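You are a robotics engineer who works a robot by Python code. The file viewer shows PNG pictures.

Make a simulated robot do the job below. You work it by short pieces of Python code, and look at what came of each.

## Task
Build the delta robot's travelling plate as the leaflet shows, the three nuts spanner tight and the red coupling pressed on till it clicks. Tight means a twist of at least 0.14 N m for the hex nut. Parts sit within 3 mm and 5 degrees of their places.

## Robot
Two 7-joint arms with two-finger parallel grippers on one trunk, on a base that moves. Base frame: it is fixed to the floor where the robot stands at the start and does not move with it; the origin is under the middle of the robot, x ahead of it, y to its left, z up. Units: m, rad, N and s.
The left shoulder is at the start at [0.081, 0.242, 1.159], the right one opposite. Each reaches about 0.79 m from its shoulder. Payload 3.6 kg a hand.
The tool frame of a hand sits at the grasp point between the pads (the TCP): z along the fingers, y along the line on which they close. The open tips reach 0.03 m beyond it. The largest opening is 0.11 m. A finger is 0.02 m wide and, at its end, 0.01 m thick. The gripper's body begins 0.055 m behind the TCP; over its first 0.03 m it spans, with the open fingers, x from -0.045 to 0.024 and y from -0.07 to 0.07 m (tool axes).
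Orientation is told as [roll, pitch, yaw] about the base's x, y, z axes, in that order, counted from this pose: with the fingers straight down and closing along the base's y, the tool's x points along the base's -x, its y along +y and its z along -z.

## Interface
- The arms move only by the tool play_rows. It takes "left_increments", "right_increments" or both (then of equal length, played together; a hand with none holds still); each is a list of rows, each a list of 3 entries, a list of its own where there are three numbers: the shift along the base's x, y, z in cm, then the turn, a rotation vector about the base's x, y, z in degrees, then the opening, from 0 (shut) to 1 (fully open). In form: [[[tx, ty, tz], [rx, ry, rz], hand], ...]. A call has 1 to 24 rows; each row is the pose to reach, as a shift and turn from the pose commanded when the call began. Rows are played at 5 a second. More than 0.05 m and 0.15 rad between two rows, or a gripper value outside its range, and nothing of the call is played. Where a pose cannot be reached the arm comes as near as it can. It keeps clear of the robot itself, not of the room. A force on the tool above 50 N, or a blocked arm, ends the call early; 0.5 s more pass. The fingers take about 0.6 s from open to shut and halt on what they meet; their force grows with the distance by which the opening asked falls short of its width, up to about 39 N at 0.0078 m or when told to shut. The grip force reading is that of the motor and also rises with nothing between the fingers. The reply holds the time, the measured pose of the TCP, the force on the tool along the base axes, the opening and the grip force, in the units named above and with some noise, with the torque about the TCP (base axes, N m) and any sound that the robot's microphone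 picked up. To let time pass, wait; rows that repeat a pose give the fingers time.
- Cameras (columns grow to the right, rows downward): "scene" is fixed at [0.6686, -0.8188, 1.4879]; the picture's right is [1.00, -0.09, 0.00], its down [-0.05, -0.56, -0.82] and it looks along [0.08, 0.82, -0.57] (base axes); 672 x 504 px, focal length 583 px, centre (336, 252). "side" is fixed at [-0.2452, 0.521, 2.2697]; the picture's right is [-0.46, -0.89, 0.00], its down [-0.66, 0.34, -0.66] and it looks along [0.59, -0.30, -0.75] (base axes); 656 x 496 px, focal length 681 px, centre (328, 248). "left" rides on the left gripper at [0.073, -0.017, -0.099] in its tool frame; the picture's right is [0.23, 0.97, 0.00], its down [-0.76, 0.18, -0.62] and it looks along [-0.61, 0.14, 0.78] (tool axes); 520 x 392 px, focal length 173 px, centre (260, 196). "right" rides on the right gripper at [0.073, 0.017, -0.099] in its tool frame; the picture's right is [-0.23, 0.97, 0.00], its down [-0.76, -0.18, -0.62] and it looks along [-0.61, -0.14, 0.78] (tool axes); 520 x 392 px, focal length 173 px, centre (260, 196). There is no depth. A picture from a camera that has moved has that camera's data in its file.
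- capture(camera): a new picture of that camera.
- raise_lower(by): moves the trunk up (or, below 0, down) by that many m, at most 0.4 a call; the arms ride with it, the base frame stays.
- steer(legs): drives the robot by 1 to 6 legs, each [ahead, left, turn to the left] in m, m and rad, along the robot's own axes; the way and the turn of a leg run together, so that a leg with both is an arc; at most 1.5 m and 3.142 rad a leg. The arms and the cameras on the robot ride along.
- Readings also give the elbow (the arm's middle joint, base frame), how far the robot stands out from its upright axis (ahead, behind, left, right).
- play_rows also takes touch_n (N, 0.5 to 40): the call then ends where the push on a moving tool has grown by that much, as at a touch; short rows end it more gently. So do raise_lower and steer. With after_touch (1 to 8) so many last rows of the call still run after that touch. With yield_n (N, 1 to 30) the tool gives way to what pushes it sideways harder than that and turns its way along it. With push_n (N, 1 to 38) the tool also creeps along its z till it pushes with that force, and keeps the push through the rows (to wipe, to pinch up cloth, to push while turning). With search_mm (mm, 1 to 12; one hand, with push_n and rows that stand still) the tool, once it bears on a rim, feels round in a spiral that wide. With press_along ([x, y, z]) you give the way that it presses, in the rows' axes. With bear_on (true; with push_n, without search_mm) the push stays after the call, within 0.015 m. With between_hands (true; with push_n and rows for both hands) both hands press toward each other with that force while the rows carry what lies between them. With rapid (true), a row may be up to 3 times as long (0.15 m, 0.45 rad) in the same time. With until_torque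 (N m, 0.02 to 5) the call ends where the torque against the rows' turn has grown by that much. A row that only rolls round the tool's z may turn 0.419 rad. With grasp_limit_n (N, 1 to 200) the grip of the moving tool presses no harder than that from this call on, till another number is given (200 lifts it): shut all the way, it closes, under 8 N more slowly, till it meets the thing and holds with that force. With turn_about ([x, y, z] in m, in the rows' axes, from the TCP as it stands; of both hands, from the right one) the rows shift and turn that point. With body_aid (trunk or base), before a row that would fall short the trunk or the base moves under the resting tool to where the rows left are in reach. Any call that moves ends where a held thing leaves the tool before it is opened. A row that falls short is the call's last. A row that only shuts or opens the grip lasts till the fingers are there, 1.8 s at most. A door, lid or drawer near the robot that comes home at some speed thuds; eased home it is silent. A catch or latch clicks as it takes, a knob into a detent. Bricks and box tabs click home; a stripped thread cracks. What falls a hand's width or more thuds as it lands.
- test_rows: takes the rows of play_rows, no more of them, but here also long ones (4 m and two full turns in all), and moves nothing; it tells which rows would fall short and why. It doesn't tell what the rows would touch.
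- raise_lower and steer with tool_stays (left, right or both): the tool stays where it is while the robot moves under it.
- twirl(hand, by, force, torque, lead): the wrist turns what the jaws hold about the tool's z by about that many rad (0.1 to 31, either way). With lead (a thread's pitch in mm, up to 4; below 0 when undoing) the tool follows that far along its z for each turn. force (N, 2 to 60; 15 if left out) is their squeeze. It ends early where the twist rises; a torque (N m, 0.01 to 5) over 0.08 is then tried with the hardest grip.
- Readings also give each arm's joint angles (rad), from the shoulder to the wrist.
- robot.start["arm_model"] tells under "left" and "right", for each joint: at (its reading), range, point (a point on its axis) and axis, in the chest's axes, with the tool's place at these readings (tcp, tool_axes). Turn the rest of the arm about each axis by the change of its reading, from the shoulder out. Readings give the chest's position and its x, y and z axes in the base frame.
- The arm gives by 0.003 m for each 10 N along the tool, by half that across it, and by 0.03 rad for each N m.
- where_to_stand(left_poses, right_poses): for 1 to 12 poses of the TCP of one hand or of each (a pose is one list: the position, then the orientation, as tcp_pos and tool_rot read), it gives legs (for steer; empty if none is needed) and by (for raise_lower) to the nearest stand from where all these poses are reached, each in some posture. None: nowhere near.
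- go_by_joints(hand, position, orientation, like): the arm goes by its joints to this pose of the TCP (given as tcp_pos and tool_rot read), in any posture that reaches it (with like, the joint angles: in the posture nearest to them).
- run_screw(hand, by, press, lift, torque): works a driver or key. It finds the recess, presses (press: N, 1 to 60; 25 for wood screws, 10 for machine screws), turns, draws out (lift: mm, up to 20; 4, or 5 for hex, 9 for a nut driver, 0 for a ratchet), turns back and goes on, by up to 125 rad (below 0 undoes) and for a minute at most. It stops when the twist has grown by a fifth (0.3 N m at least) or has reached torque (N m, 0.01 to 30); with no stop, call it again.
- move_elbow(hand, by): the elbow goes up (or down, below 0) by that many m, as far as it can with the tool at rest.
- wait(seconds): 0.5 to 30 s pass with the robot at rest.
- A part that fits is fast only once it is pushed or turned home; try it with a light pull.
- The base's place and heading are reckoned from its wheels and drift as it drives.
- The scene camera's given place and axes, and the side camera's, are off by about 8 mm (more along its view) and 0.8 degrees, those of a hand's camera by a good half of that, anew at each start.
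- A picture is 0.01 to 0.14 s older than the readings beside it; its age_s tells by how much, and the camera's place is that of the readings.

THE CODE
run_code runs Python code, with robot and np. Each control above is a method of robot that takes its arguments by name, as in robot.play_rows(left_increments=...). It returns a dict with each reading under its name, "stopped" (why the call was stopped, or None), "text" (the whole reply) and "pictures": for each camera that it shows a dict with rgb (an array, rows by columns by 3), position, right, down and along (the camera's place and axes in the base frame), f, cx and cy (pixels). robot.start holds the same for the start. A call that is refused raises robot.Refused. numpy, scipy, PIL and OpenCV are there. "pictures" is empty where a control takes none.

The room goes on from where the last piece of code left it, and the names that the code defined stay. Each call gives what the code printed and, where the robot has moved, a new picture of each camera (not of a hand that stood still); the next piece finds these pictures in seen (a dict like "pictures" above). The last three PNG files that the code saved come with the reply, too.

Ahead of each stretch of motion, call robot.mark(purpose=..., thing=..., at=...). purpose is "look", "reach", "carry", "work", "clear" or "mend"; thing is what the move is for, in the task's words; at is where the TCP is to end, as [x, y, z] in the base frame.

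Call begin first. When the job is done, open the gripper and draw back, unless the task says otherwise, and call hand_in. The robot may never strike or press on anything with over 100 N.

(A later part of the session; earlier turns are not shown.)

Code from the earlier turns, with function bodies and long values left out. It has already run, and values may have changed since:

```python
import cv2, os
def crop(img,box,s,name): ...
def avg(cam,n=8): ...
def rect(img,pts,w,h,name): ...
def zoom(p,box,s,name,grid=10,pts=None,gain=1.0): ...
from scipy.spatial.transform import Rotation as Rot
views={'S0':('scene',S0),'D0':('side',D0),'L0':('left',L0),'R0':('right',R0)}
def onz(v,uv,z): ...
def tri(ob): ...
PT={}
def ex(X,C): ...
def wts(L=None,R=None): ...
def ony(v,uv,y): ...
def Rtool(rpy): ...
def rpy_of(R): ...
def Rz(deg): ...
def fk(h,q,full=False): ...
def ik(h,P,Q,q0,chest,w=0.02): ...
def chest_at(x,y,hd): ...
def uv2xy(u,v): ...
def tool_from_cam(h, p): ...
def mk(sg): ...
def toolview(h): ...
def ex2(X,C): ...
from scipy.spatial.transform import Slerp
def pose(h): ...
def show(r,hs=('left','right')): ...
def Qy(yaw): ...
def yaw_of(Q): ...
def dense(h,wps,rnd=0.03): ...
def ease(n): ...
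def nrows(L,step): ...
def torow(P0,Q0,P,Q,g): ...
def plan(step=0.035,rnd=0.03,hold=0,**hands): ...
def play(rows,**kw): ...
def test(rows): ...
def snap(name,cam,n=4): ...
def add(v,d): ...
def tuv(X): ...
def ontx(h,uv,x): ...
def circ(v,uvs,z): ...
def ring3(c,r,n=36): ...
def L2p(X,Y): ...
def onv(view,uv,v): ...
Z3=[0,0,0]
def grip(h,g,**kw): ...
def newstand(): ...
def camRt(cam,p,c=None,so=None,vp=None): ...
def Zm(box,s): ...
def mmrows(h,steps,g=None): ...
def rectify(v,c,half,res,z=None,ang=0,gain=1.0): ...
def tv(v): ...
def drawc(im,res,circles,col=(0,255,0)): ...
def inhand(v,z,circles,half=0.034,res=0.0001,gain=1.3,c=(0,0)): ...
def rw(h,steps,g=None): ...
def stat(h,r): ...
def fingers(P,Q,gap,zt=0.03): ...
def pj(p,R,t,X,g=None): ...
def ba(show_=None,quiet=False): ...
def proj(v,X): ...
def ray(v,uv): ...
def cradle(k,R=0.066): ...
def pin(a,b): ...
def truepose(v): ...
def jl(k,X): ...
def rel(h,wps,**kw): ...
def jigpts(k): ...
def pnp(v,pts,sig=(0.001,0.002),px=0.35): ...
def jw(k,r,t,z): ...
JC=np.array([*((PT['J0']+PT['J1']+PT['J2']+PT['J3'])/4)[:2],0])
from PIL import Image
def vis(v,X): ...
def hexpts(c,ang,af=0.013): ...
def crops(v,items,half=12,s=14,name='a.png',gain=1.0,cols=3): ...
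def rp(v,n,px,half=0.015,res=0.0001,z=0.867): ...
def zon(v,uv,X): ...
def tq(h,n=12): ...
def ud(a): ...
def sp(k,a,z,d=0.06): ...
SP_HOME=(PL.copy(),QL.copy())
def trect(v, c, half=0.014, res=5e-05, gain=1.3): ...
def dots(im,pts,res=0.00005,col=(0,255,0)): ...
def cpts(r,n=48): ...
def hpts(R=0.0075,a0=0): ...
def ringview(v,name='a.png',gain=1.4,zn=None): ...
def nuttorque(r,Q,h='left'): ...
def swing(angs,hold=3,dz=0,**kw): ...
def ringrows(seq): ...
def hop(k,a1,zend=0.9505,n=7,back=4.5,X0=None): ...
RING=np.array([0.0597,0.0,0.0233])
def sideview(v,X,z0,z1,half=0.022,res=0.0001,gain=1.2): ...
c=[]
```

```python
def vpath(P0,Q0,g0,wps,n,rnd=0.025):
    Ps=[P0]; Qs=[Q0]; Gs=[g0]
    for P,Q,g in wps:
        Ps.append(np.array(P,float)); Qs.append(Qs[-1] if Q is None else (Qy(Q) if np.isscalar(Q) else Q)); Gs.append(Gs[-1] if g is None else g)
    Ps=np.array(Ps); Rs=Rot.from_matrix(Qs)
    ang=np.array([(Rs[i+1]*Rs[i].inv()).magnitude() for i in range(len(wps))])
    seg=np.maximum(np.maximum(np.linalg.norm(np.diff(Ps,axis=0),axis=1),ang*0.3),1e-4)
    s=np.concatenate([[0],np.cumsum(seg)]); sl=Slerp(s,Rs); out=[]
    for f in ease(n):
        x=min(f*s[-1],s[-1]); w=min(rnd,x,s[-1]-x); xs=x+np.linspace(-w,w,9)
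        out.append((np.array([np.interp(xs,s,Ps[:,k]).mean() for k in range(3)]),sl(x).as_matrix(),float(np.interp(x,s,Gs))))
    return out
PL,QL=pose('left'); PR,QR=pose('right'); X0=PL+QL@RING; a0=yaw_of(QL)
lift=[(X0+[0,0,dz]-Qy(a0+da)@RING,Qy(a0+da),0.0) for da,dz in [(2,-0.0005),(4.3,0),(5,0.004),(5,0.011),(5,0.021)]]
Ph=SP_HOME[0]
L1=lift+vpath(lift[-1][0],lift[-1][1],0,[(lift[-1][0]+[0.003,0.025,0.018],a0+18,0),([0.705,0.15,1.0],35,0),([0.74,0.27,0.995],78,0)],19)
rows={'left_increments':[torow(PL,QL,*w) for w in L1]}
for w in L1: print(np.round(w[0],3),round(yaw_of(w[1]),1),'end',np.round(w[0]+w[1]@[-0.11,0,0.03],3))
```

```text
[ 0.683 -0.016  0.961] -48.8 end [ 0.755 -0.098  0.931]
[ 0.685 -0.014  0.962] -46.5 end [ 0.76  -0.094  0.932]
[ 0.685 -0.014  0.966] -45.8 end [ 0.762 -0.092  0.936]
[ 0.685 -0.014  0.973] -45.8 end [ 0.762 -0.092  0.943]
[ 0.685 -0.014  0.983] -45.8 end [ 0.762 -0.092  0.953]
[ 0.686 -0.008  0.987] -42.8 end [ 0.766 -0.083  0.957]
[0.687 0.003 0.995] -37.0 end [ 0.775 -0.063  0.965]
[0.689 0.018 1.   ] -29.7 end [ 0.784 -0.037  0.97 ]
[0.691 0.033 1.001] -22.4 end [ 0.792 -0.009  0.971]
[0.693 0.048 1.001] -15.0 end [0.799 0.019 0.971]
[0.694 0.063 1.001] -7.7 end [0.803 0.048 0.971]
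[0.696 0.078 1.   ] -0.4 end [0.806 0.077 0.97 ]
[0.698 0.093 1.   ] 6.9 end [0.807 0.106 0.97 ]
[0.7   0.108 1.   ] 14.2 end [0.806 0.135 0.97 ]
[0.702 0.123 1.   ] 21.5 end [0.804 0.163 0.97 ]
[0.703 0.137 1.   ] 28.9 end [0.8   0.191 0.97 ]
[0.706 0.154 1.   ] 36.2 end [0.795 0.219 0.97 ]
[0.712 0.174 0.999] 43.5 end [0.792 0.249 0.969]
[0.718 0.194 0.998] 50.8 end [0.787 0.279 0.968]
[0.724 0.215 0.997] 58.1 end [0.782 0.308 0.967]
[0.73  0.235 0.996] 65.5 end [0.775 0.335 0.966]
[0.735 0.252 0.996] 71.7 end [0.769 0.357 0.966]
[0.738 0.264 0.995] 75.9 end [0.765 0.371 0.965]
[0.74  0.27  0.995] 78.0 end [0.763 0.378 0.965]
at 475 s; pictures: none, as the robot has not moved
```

```python
robot.mark(purpose='clear',thing='spanner',at=list(lift[-1][0]))
r=play({'left_increments':[torow(PL,QL,*w) for w in lift]})
PL,QL=pose('left'); PR,QR=pose('right'); sh=PT['shaft']
L2=vpath(PL,QL,0,[([0.69,0.02,1.0],-28,0),([0.705,0.15,1.0],35,0),([0.785,0.35,0.975],100,0),(Ph+[0,0,0.04],112.5,0),(Ph+[0,0,0.009],112.5,0)],24,rnd=0.02)
R2=[(PR,QR,0.35)]*11+vpath(PR,QR,0.35,[([sh[0],sh[1]-0.012,1.0],-90,0.35),([sh[0],sh[1],0.968],-90,0.35)],13,rnd=0.02)
rows={'left_increments':[torow(PL,QL,*w) for w in L2],'right_increments':[torow(PR,QR,*w) for w in R2]}
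print(max(abs(yaw_of(a[1])-yaw_of(b[1])) for a,b in zip(L2,L2[1:])),max(np.linalg.norm(a[0]-b[0]) for a,b in zip(L2,L2[1:])))
t=test(rows)
if 'every row' in t and r['stopped'] is None:
    robot.mark(purpose='carry',thing='spanner',at=list(Ph))
    r=play(rows)
    vL=snap('L45','left',n=4); vR=snap('R58','right',n=6); print(pose('left'),pose('right'))
    zoom(vR,(215,110,305,210),10,'a.png',grid=5,pts=[proj('R58',sh*[1,1,0]+[0,0,z]) for z in (0.929,0.919,0.883,0.861)])
    crops('R58',['T1','T2','shaft','pegC','pegP','J3'],name='b.png')
```

```text
t 476.6 stopped None
  left [0.6846, -0.0156, 0.9832] [ -0.4   0.3 -46.1] F [-0.3, 0.4, -0.8] T [0.02, 0.02, 0.02] gap 0.012 38.9 q [ 1.91  0.18 -1.67  1.86  2.25 -1.76  1.09]
  | left joints allow a turn about the tool's z of: [4.712, -2.793]
7.624409935004515 0.03769464301653118
24 rows: every row is in reach
t 481.9 stopped None
  left [0.8242, 0.3914, 0.8887] [  0.3  -0.1 112. ] F [-1.0, 0.8, -2.1] T [0.03, -0.01, -0.01] gap 0.012 39.0 q [ 1.78  0.47 -2.07  0.76  2.4  -1.52  2.31]
  right [0.797, -0.1051, 0.9665] [  0.2  -0.1 -89.6] F [-0.4, -0.4, 0.1] T [0.0, -0.02, 0.02] gap 0.0384 0.0 q [ 1.97  0.62 -1.85  1.89 -1.94  1.65 -0.52]
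  | left joints allow a turn about the tool's z of: [5.411, -0.873]
  | right joints allow a turn about the tool's z of: [4.014, -2.443]
(array([0.8259, 0.3919, 0.8887]), array([[ 0.3772, -0.9261, -0.0081],
       [-0.9261, -0.3772, -0.0014],
       [-0.0018,  0.008 , -1.    ]])) (array([ 0.798 , -0.1065,  0.967 ]), array([[-0.0043,  1.    , -0.0002],
       [ 1.    ,  0.0043, -0.0034],
       [-0.0034, -0.0002, -1.    ]]))
T1 [123.2 173.2]
T2 [279.4  72.4]
shaft [259.5 168.6]
pegC [318.7 231.9]
pegP [259.4 230.7]
J3 [114.5 -12.7]
at 482 s; pictures: scene, right, left, side, a.png, b.png
```

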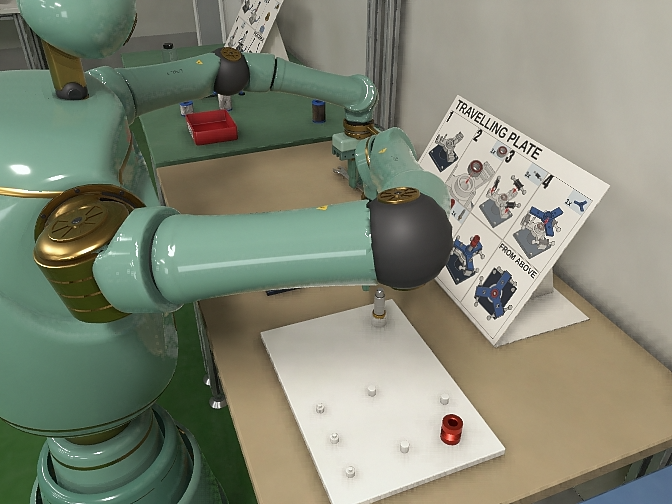

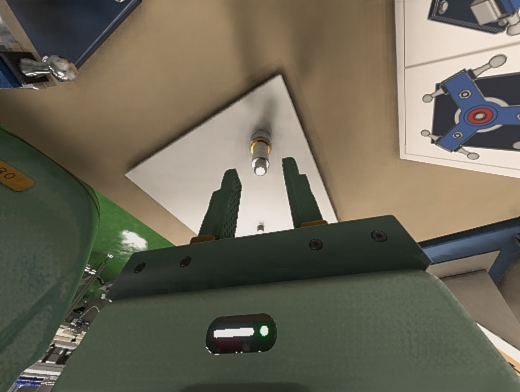

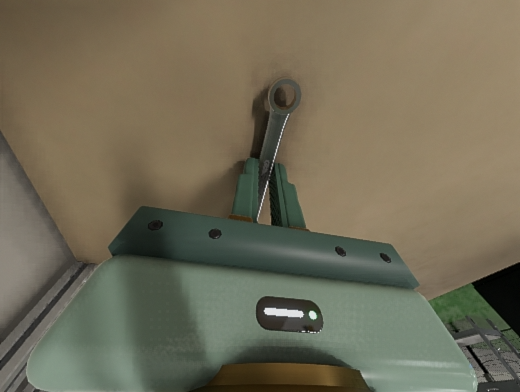

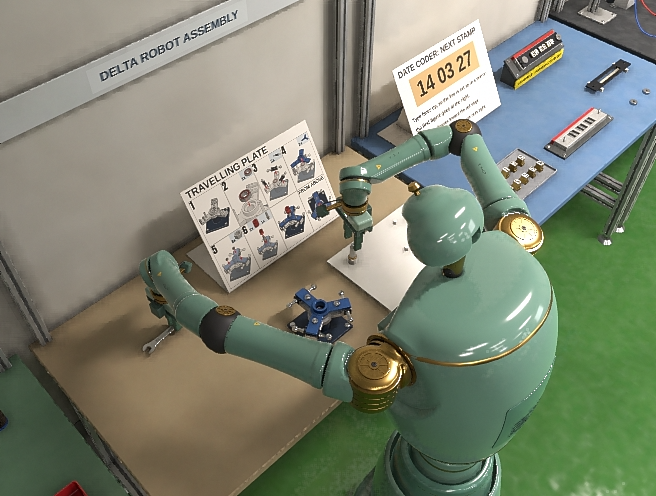

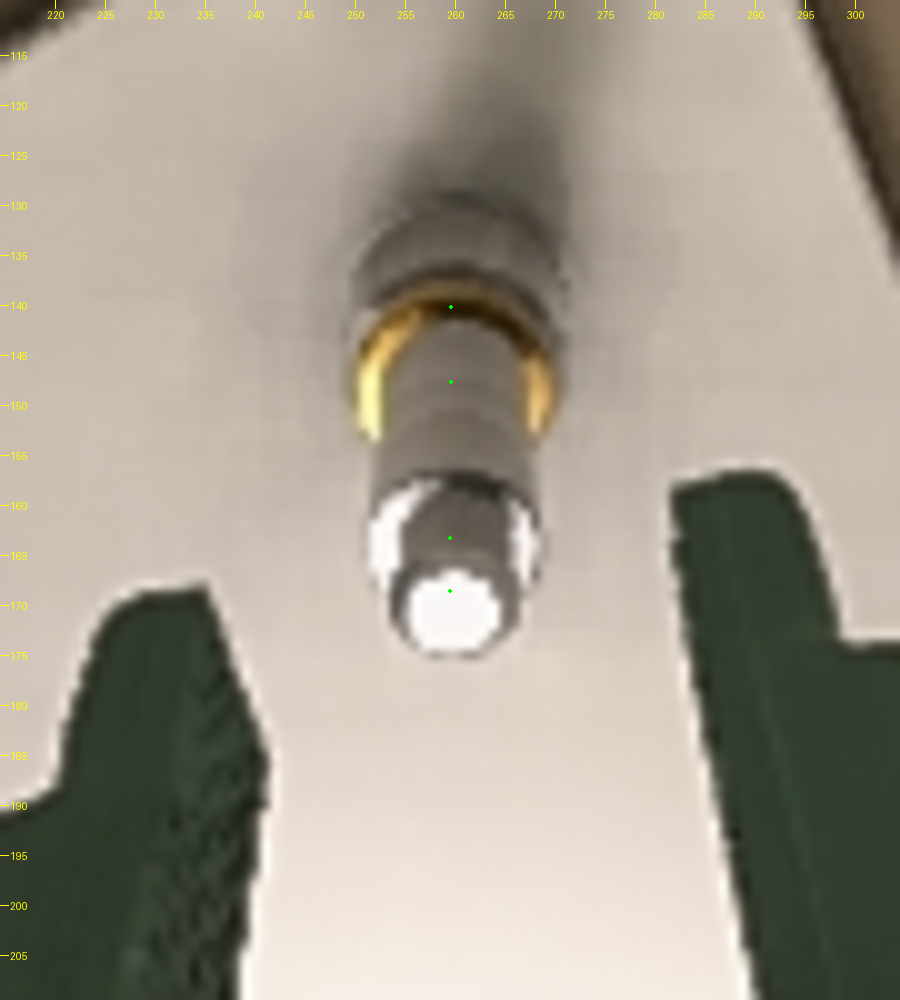

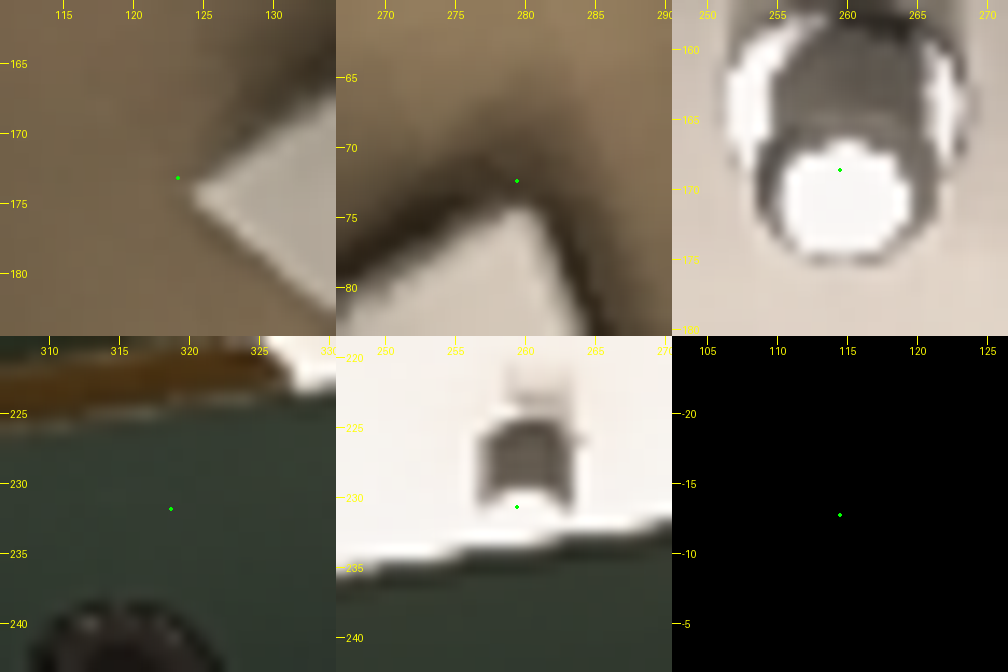

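```python
P,Q=pnp('R58',[('T1',(123.9,174.5)),('T2',(280.0,73.7)),('shaft',(259.8,170.7)),('pegP',(260.0,231.7))]); print(P,np.degrees(rpy_of(Q)))
d=(PT['shaft']-P)*1000; dz=(0.932-P[2])*1000; print(d,dz)
fs=[0.2,0.5,0.78,0.93,1.0]
tilt=np.degrees(Rot.from_matrix(Qy(yaw_of(Q))@Q.T).as_rotvec()); print(tilt)
rows={**rw('left',[(0,0,-8.5*f) for f in (0.3,0.6,0.8,0.92,1.0)],0.0),**rw('right',[(0.85*d[0]*min(1,1.5*f),0.85*d[1]*min(1,1.5*f),dz*f,*(tilt*f)) for f in fs],0.3)}
robot.mark(purpose='reach',thing='shaft',at=[sh[0],sh[1],0.932])
r=play(rows)
vR=snap('R59','right',n=6); print(pose('left'),pose('right'))
zoom(vR,(215,130,305,220),10,'a.png',grid=5,pts=[proj(tv('R59'),np.array([0,0,z])) for z in (0.003,0.013,0.049)])
crops('R59',['T1','T2','shaft'],name='b.png')
```

```text
R58 vp [ 0.   1.1 -1.1  0.6  0.9 -1.3] res [[-0.2, -0.1], [-0.1, 0.2], [0.2, -0.4], [-0.1, 0.0]]
[ 0.7978 -0.1053  0.9658] [ -0.0634  -0.1632 -89.8265]
[ -0.5096  -2.2191 -36.7861] -33.80209300900749
[ 0.1634 -0.0629  0.0001]
t 483.4 stopped None
  left [0.8255, 0.3912, 0.8809] [  0.3  -0.1 112. ] F [-0.5, 1.5, -0.2] T [-0.04, -0.01, 0.0] gap 0.012 39.6 q [ 1.77  0.46 -2.07  0.74  2.39 -1.51  2.3 ]
  right [0.7979, -0.1075, 0.9336] [  0.2  -0.1 -89.6] F [0.4, -0.2, -0.6] T [-0.03, 0.03, -0.03] gap 0.0333 0.0 q [ 1.9   0.62 -1.87  1.89 -1.98  1.59 -0.49]
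  | left joints allow a turn about the tool's z of: [5.411, -0.873]
  | right joints allow a turn about the tool's z of: [4.014, -2.443]
(array([0.8248, 0.3924, 0.8822]), array([[ 0.3781, -0.9258, -0.0063],
       [-0.9258, -0.3781, -0.0003],
       [-0.0021,  0.006 , -1.    ]])) (array([ 0.7971, -0.1084,  0.9333]), array([[-0.0033,  1.    ,  0.0015],
       [ 1.    ,  0.0033, -0.0009],
       [-0.0009,  0.0015, -1.    ]]))
T1 [106.1 186.6]
T2 [283.5  72.8]
shaft [260.  188.9]
at 483 s; pictures: scene, right, left, side, a.png, b.png
```

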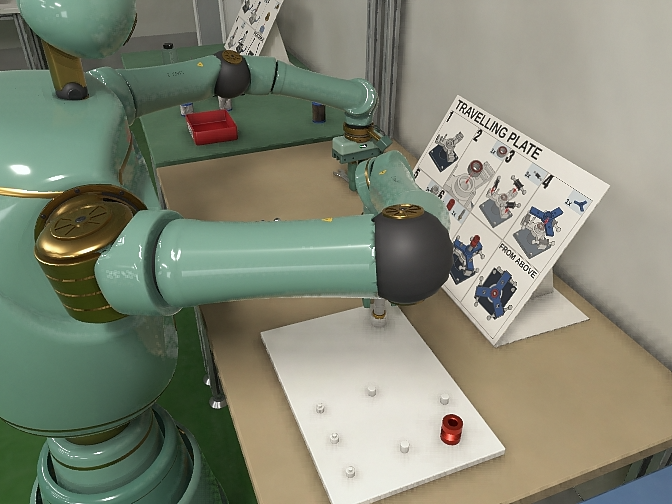

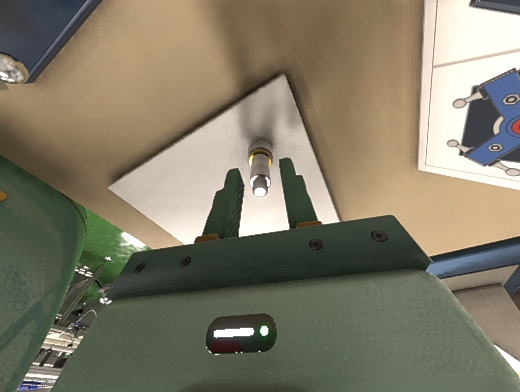

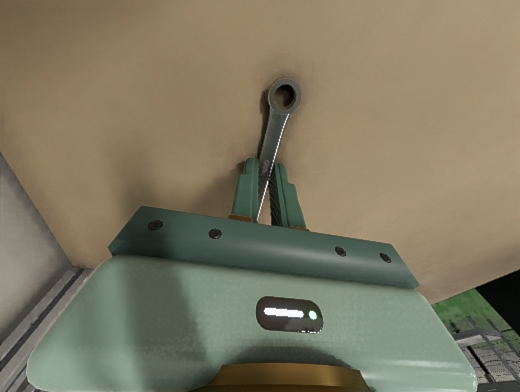

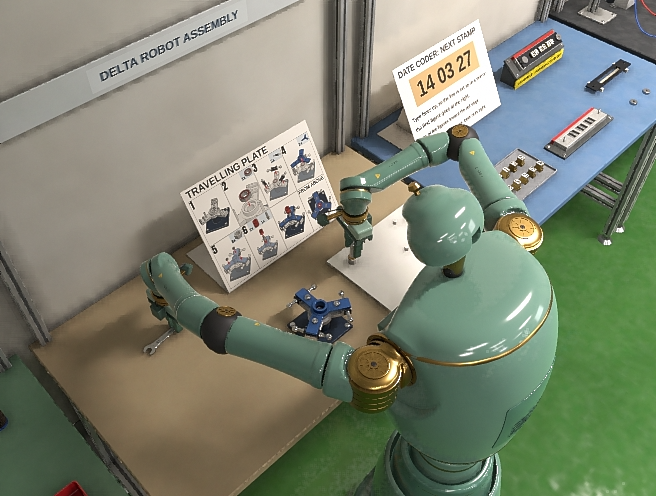

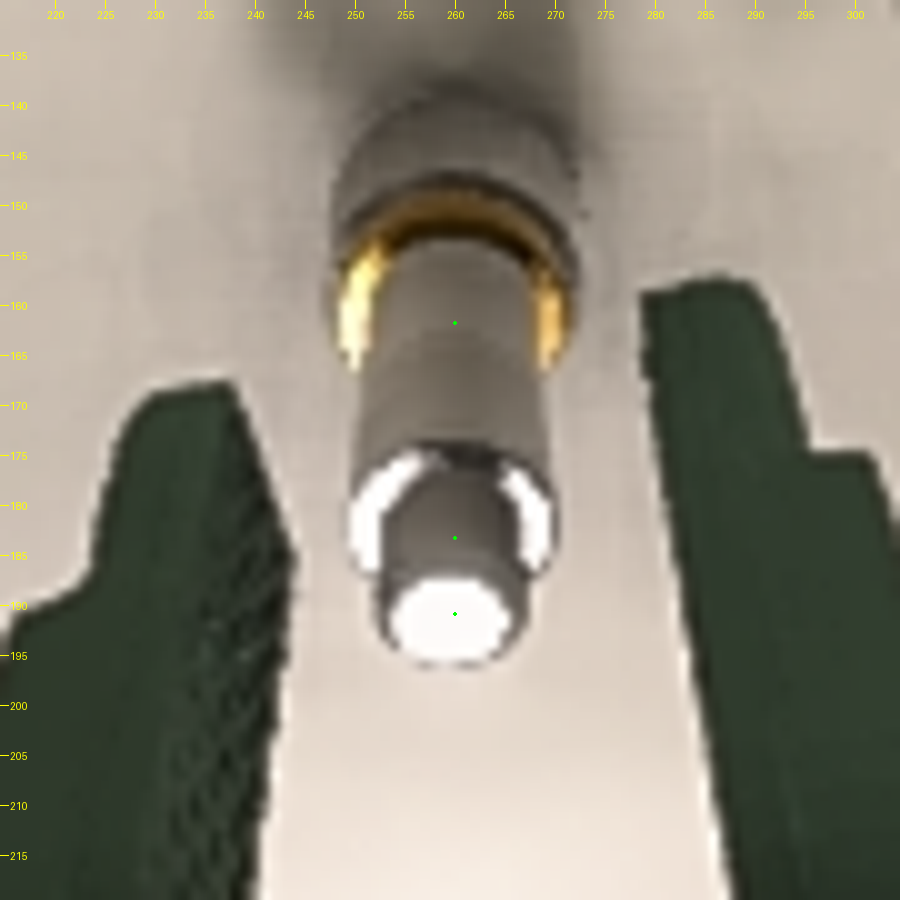

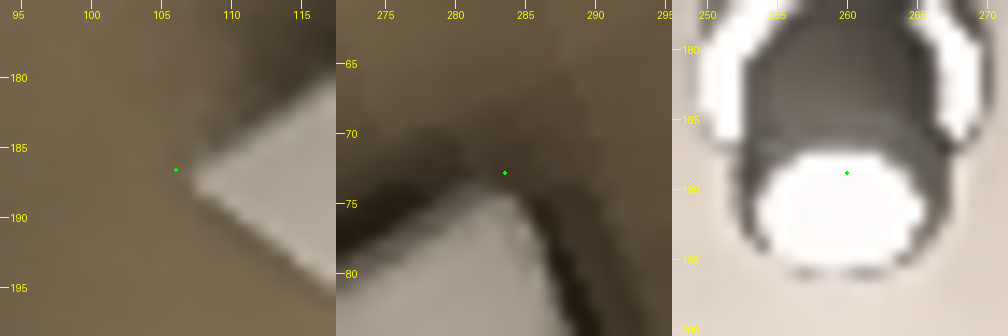

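```python
P,Q=pnp('R59',[('T1',(107.0,187.6)),('T2',(283.1,73.2)),('shaft',(259.5,191.4))]); print(P,np.degrees(rpy_of(Q)),Q.T@(PT['shaft']-P))
r=play({'left_increments':[[Z3,Z3,0.35]],'right_increments':[[Z3,Z3,0.0]]},grasp_limit_n=35)
vR=snap('R60','right',n=6); print(pose('right'))
zoom(vR,(215,130,305,220),10,'a.png',grid=5,pts=[proj(tv('R60'),np.array([0,0,z])) for z in (0.003,0.013,0.049)])
```

```text
R59 vp [ 0.9  0.7 -1.3 -0.7  2.8 -3.1] res [[-0.6, 0.1], [0.2, 0.7], [0.2, -0.8]]
[ 0.7975 -0.1078  0.9321] [ -0.0772  -0.0899 -89.985 ] [ 0.0002 -0.0002  0.0031]
t 484.2 stopped None
  left [0.8242, 0.3909, 0.8815] [  0.2  -0.1 112.5] F [0.2, 1.0, -0.2] T [-0.03, -0.01, -0.01] gap 0.0384 0.1 q [ 1.77  0.46 -2.07  0.75  2.39 -1.51  2.31]
  right [0.7977, -0.1079, 0.934] [ -0.1   0.2 -89.7] F [-1.8, -0.6, 1.8] T [-0.03, 0.05, 0.0] gap 0.0159 30.5 q [ 1.9   0.62 -1.87  1.89 -1.98  1.59 -0.49]
  | left joints allow a turn about the tool's z of: [5.411, -0.873]
  | right joints allow a turn about the tool's z of: [4.014, -2.443]
(array([ 0.7969, -0.1076,  0.9331]), array([[-0.0021,  1.    , -0.0033],
       [ 1.    ,  0.0021,  0.0042],
       [ 0.0042, -0.0033, -1.    ]]))
at 484 s; pictures: scene, right, left, side, a.png
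```

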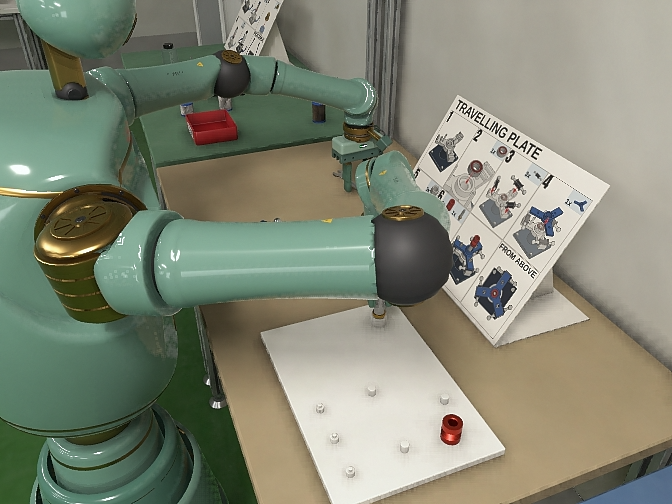

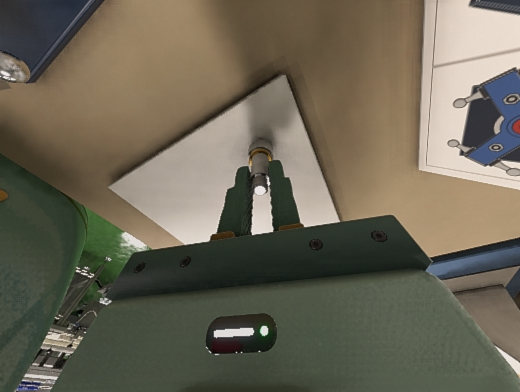

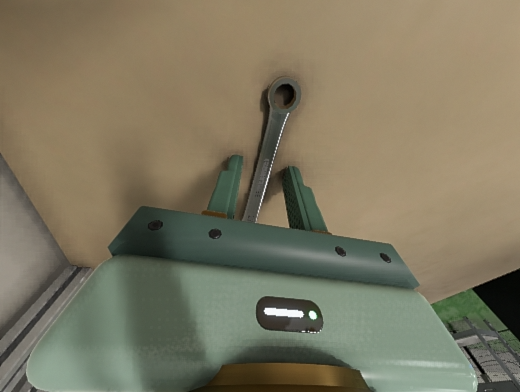

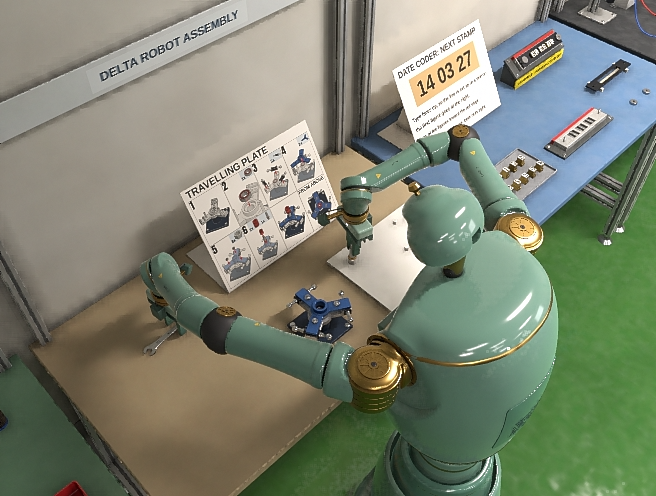

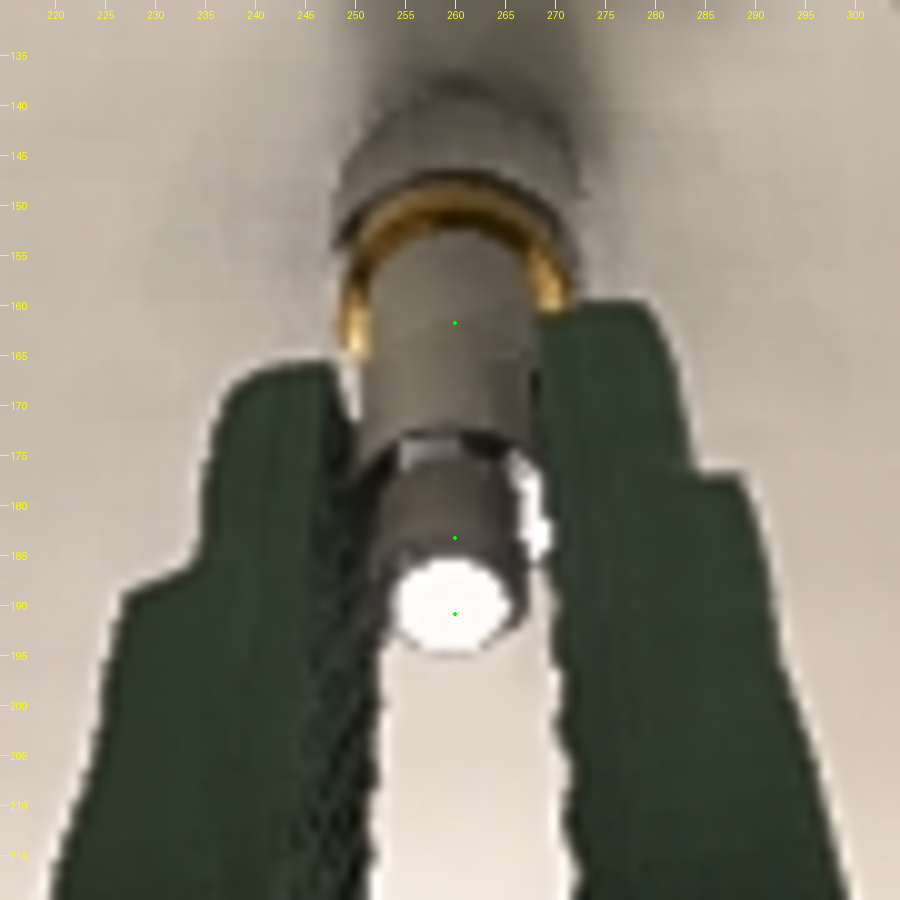

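```python
PL,QL=pose('left'); PR,QR=pose('right')
rows=plan(left=[(PL+[0,0,0.05],None,0.4),([0.72,0.40,1.02],90,1.0)],
          right=[(PR+[0,0,0.065],None,0),([0.775,-0.08,1.036],-90,0),([JC[0]+0.012,JC[1]-0.015,1.036],-90,0),([JC[0],JC[1],1.019],-90,0)],step=0.03,rnd=0.02)
t=test(rows)
for b in rows['right_increments'][:5]: print(np.round(b[0],2))
if 'every row' in t:
    robot.mark(purpose='carry',thing='shaft',at=[JC[0],JC[1],1.019])
    r=play(rows)
    vR=snap('R61','right',n=6); print(pose('right'))
    zoom(vR,(215,120,305,210),10,'a.png',grid=5,pts=[proj(tv('R61'),np.array([0,0,z])) for z in (0.003,0.013,0.049,0.071)],gain=1.2)
    crops('R61',['J2','J1','s0','s1','J3','T2'],name='b.png')
```

```text
13 rows: every row is in reach
[0.   0.   1.16]
[0.   0.   3.48]
[-0.21  0.27  6.25]
[-1.18  1.49  8.54]
[-2.58  3.24 10.04]
t 487.2 stopped None
  left [0.7206, 0.398, 1.0197] [ 0.  -0.1 89.7] F [0.7, -0.4, 0.4] T [0.03, 0.01, 0.0] gap 0.1099 0.1 q [ 2.16  0.9  -2.04  1.45  2.39 -1.77  2.28]
  right [0.6543, 0.0687, 1.0198] [  0.3  -0.2 -89.8] F [0.1, 0.7, -0.9] T [-0.01, 0.02, -0.01] gap 0.0159 30.0 q [ 2.02  0.02 -1.66  1.71 -1.86  1.75 -0.13]
  | left joints allow a turn about the tool's z of: [5.934, -0.873]
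  | right joints allow a turn about the tool's z of: [3.665, -2.793]
(array([0.6532, 0.0697, 1.0194]), array([[ 0.0028,  1.    ,  0.0051],
       [ 1.    , -0.0028, -0.0021],
       [-0.0021,  0.0051, -1.    ]]))
J2 [274.9  68.5]
J1 [211.  111.3]
s0 [296.5 129.5]
s1 [222.6 128.2]
J3 [303.  138.3]
T2 [375.6 169. ]
at 487 s; pictures: scene, right, left, side, a.png, b.png
```

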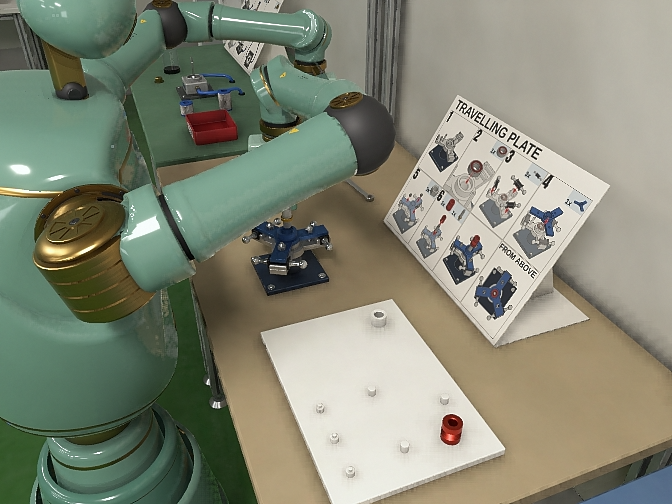

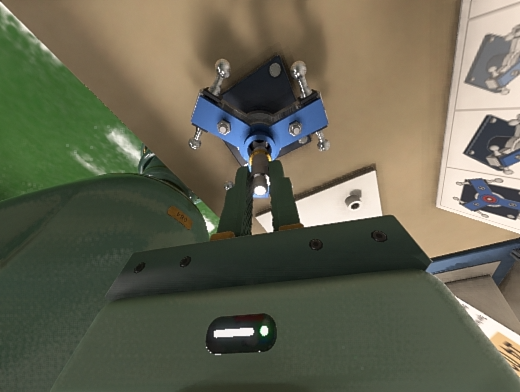

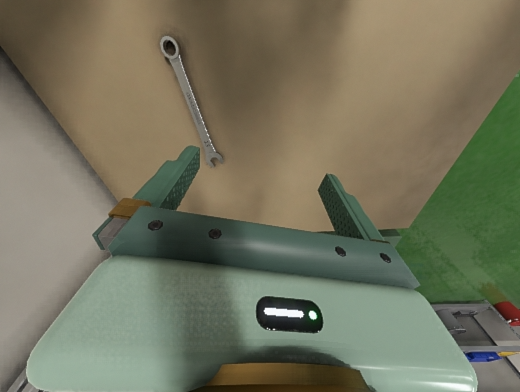

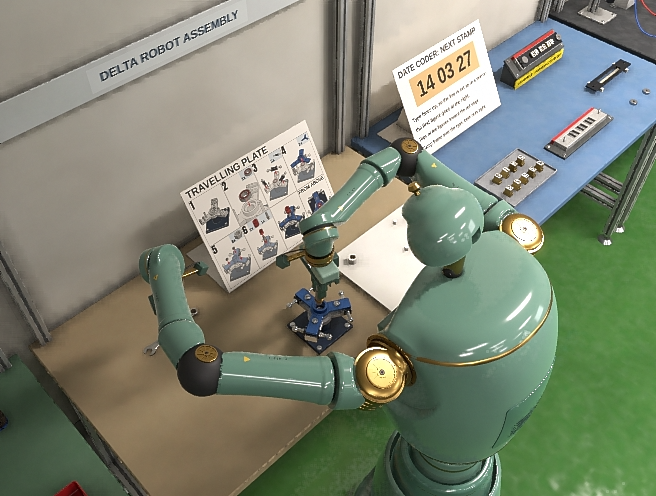

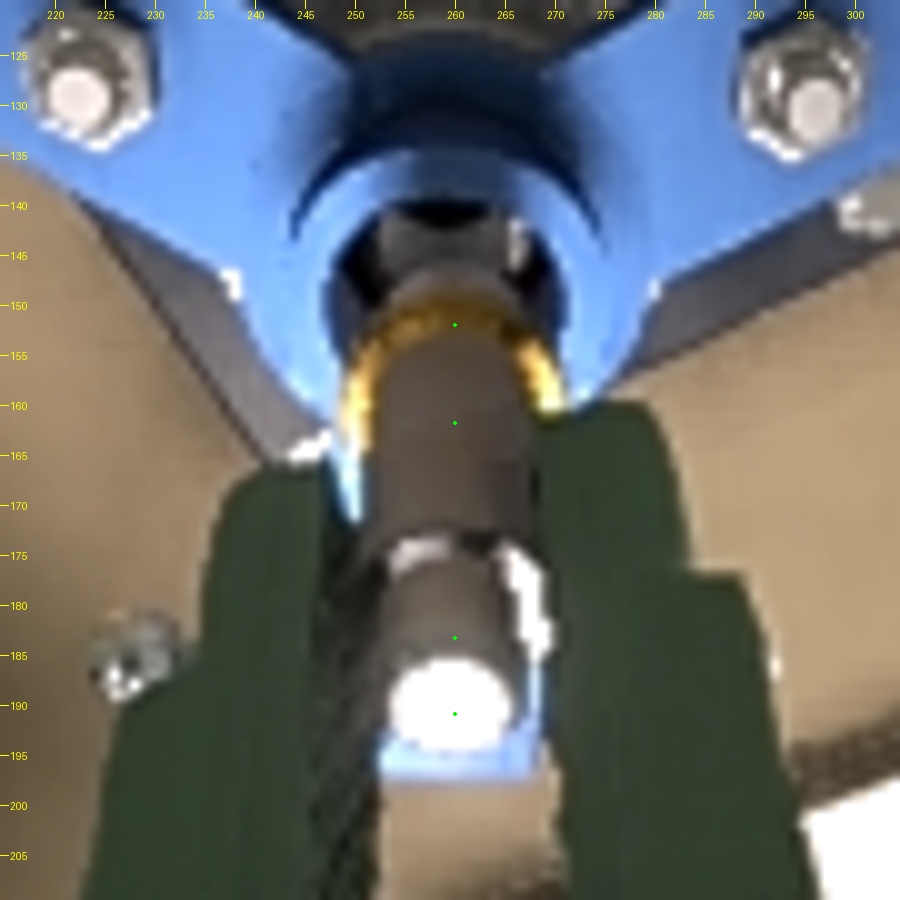

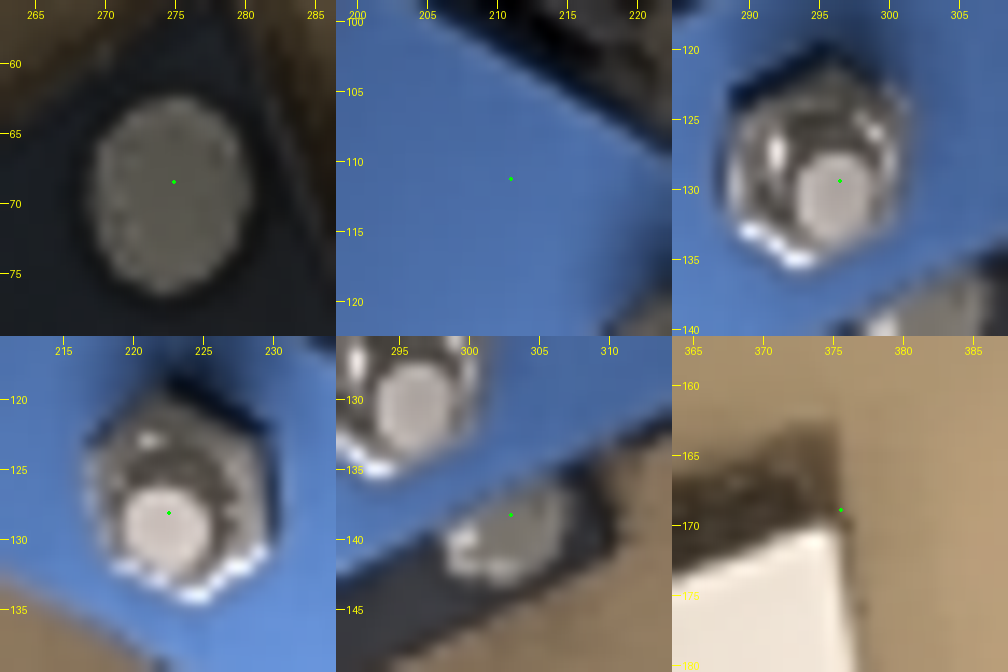

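```python
P,Q=pnp('R61',[('J2',(274.6,69.4)),('s0',(296.2,130.4)),('s1',(222.4,129.2)),('T2',(375.0,170.0)),('J3',(302.5,139.2))]); print(P,np.degrees(rpy_of(Q)))
HC=np.mean([PT['s%d'%k] for k in range(3)],0); print(HC,PT['btop'],PT['hub'],JC)
A=np.array([0.0005,-0.0001,0.071]); print('end - axis',(P+Q@A-HC)*1000)
pts=[]
for z,rr in [(0.0035,0.0048),(0.0135,0.0082),(0.0495,0.0107),(0.0545,0.0107),(0.071,0.0072)]:
    pts+=list(proj(tv('R61'),ring3(np.array([0.0005,-0.0001,z]),rr)))
zoom(vR,(235,125,285,200),14,'a.png',grid=5,pts=pts,gain=1.4)
pts=list(proj('R61',ring3(HC*[1,1,0]+[0,0,0.9235],0.0075)))+list(proj('R61',ring3(HC*[1,1,0]+[0,0,0.9418],0.0135)))
zoom(vR,(235,125,285,200),14,'b.png',grid=5,pts=pts,gain=1.8)
vS=snap('S11','scene',n=8); zoom(vS,(260,195,315,250),16,'c.png',gain=1.3)
```

```text
R61 vp [ 0.3  0.6 -0.3  1.  -0.6  1.4] res [[0.0, 0.1], [-0.1, 0.1], [-0.1, -0.1], [0.1, -0.3], [0.2, -0.1]]
[0.6537 0.0705 1.019 ] [  0.3289  -0.06   -90.0805]
[0.653  0.0702 0.9419] [0.6529 0.0706 0.9223] [0.6531 0.0697 0.9204] [0.6533 0.0704 0.    ]
end - axis [1.0189 0.6749 6.1431]
at 487 s; pictures: a.png, b.png, c.png
```

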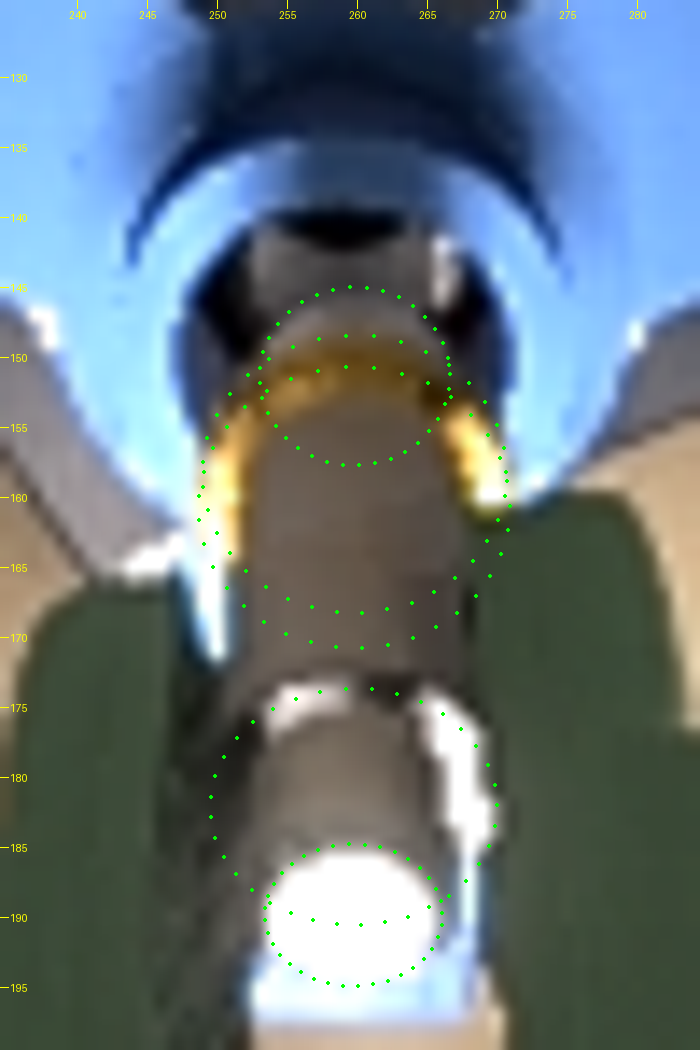

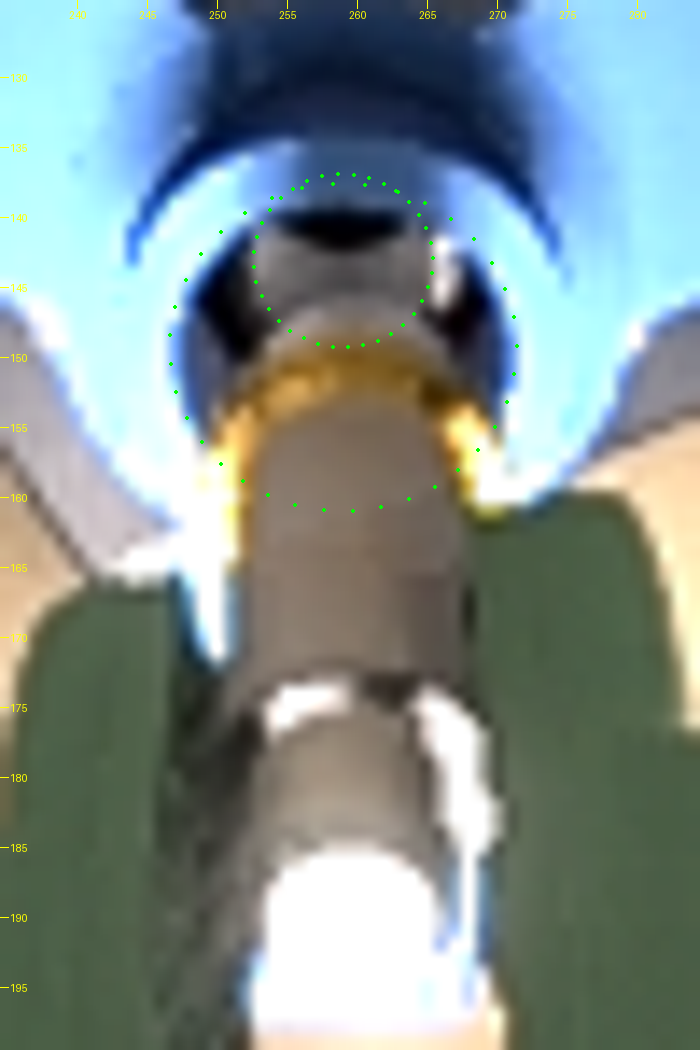

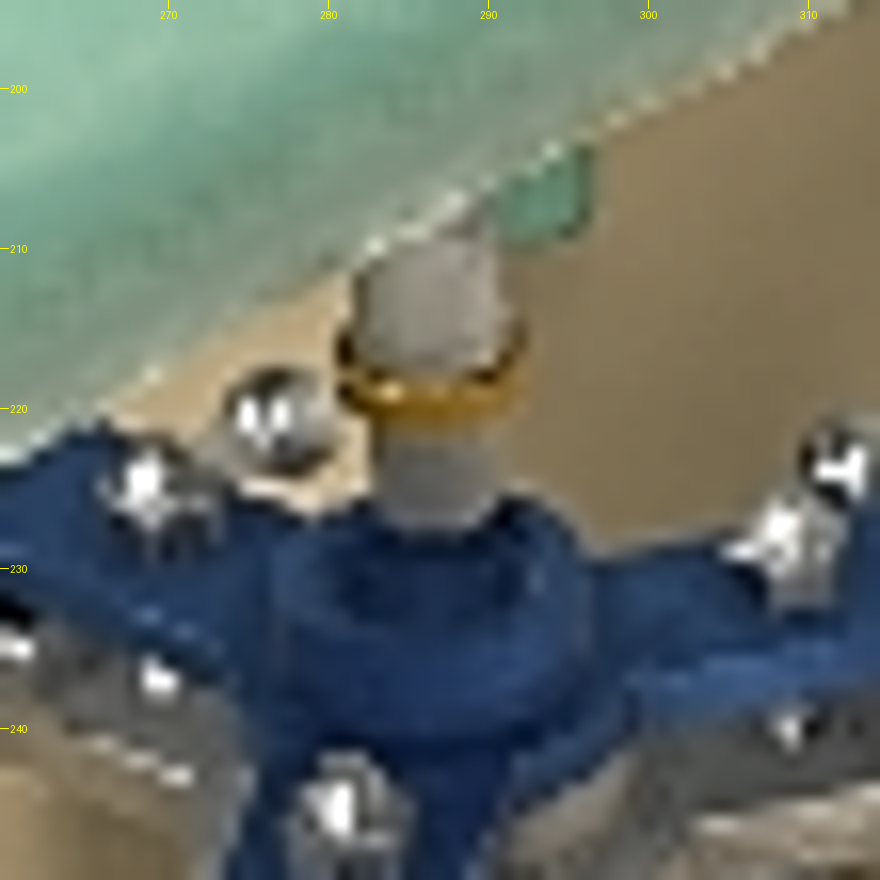

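```python
tilt=np.degrees(Rot.from_matrix(Qy(yaw_of(Q))@Q.T).as_rotvec()); print(tilt)
robot.mark(purpose='carry',thing='shaft',at=[HC[0],HC[1],0.978])
r=play(rw('right',[(-0.5*min(1,1.5*f),-0.5*min(1,1.5*f),-22.5*f,*(tilt*f)) for f in (0.25,0.6,0.87,1.0)]))
vR=snap('R62','right',n=6); print(pose('right'))
crops('R62',['J2','s0','s1','T2'],name='b.png',cols=2)
```

```text
[ 0.0604  0.3288 -0.0002]
t 488.4 stopped None
  right [0.6546, 0.0686, 0.997] [ -0.3  -0.1 -89.9] F [-0.2, 0.4, -1.4] T [-0.03, 0.0, -0.01] gap 0.0159 29.8 q [ 1.97  0.02 -1.69  1.72 -1.88  1.71 -0.11]
  | right joints allow a turn about the tool's z of: [3.665, -2.793]
(array([0.6532, 0.0697, 0.9963]), array([[ 0.0033,  1.    , -0.0055],
       [ 1.    , -0.0033, -0.0015],
       [-0.0015, -0.0055, -1.    ]]))
J2 [277.7  69.4]
s0 [301.5 137.9]
s1 [219.1 136.2]
T2 [384.8 176.7]
at 488 s; pictures: scene, right, side, b.png
```

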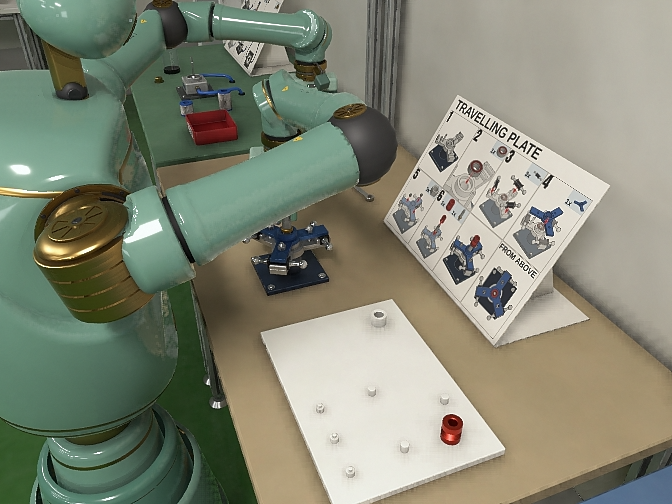

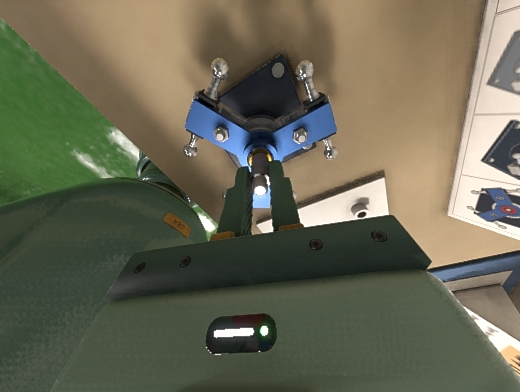

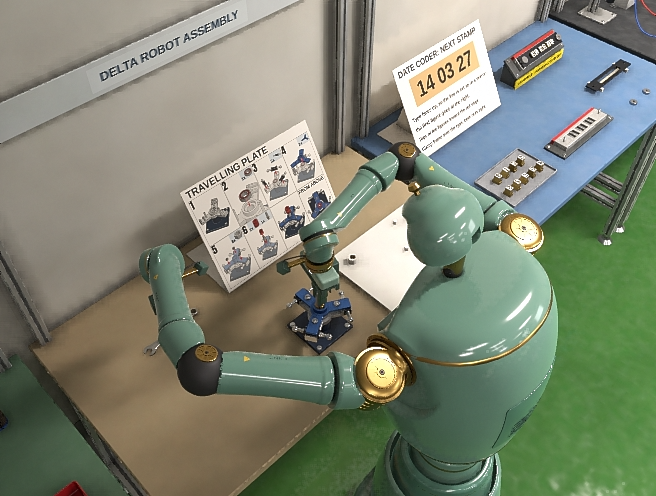

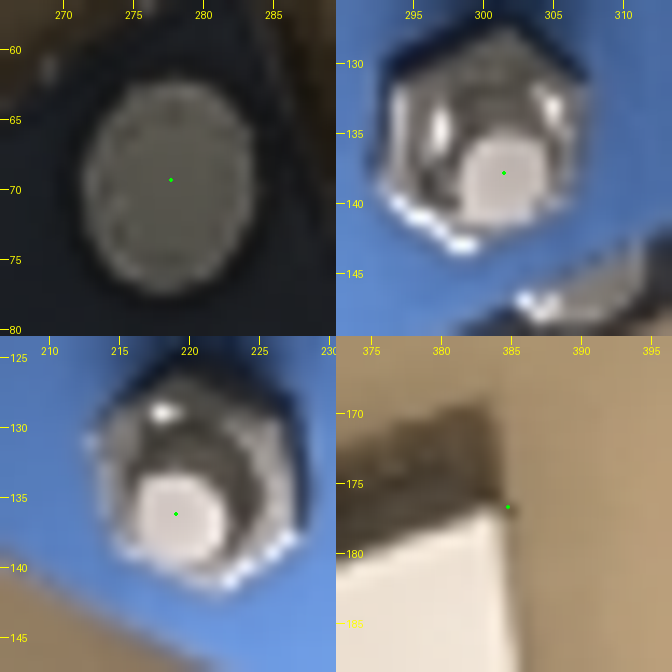

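```python
P,Q=pnp('R62',[('J2',(277.5,69.8)),('s0',(301.4,138.3)),('s1',(219.3,136.6)),('T2',(384.0,176.6))]); print(P,np.degrees(rpy_of(Q)))
e=(P+Q@A-HC)*1000; print('end - axis',e)
if np.hypot(*e[:2])<0.9:
    r=play(rw('right',[(-0.4*e[0],-0.4*e[1],-z) for z in (1.5,3,4.5,6,8,10.5,13,15.5,17.5,19,20.5,22,23)]),touch_n=4)
    vR=snap('R63','right',n=6); print(pose('right'))
    zoom(vR,(215,120,305,210),10,'a.png',grid=5,gain=1.3)
```

```text
R62 vp [-0.   0.6  0.5 -0.6 -1.   0.4] res [[0.0, 0.1], [-0.1, -0.1], [-0.1, -0.0], [0.2, 0.1]]
[0.6533 0.0702 0.9969] [ -0.2556  -0.1209 -90.1673]
end - axis [ -0.1109   0.356  -16.0034]
t 491.5 stopped stopped in row 13 (right hand): the force on the tool changed by as much as was asked; the commanded pose now lies on the row's line, as far along as the tool got
  right [0.6539, 0.0681, 0.9781] [ -0.4  -0.2 -90. ] F [-1.2, -1.6, -1.5] T [-0.1, 0.05, 0.04] gap 0.0159 29.9 q [ 1.94  0.02 -1.72  1.72 -1.9   1.68 -0.09]
  | right joints allow a turn about the tool's z of: [3.491, -2.967]
  | stopped in row 13 (right hand): the force on the tool changed by as much as was asked; the commanded pose now lies on the row's line, as far along as the tool got
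(array([0.6536, 0.0683, 0.9782]), array([[ 0.0019,  1.    , -0.004 ],
       [ 1.    , -0.0019, -0.0036],
       [-0.0036, -0.004 , -1.    ]]))
at 491 s; pictures: scene, right, side, a.png
```

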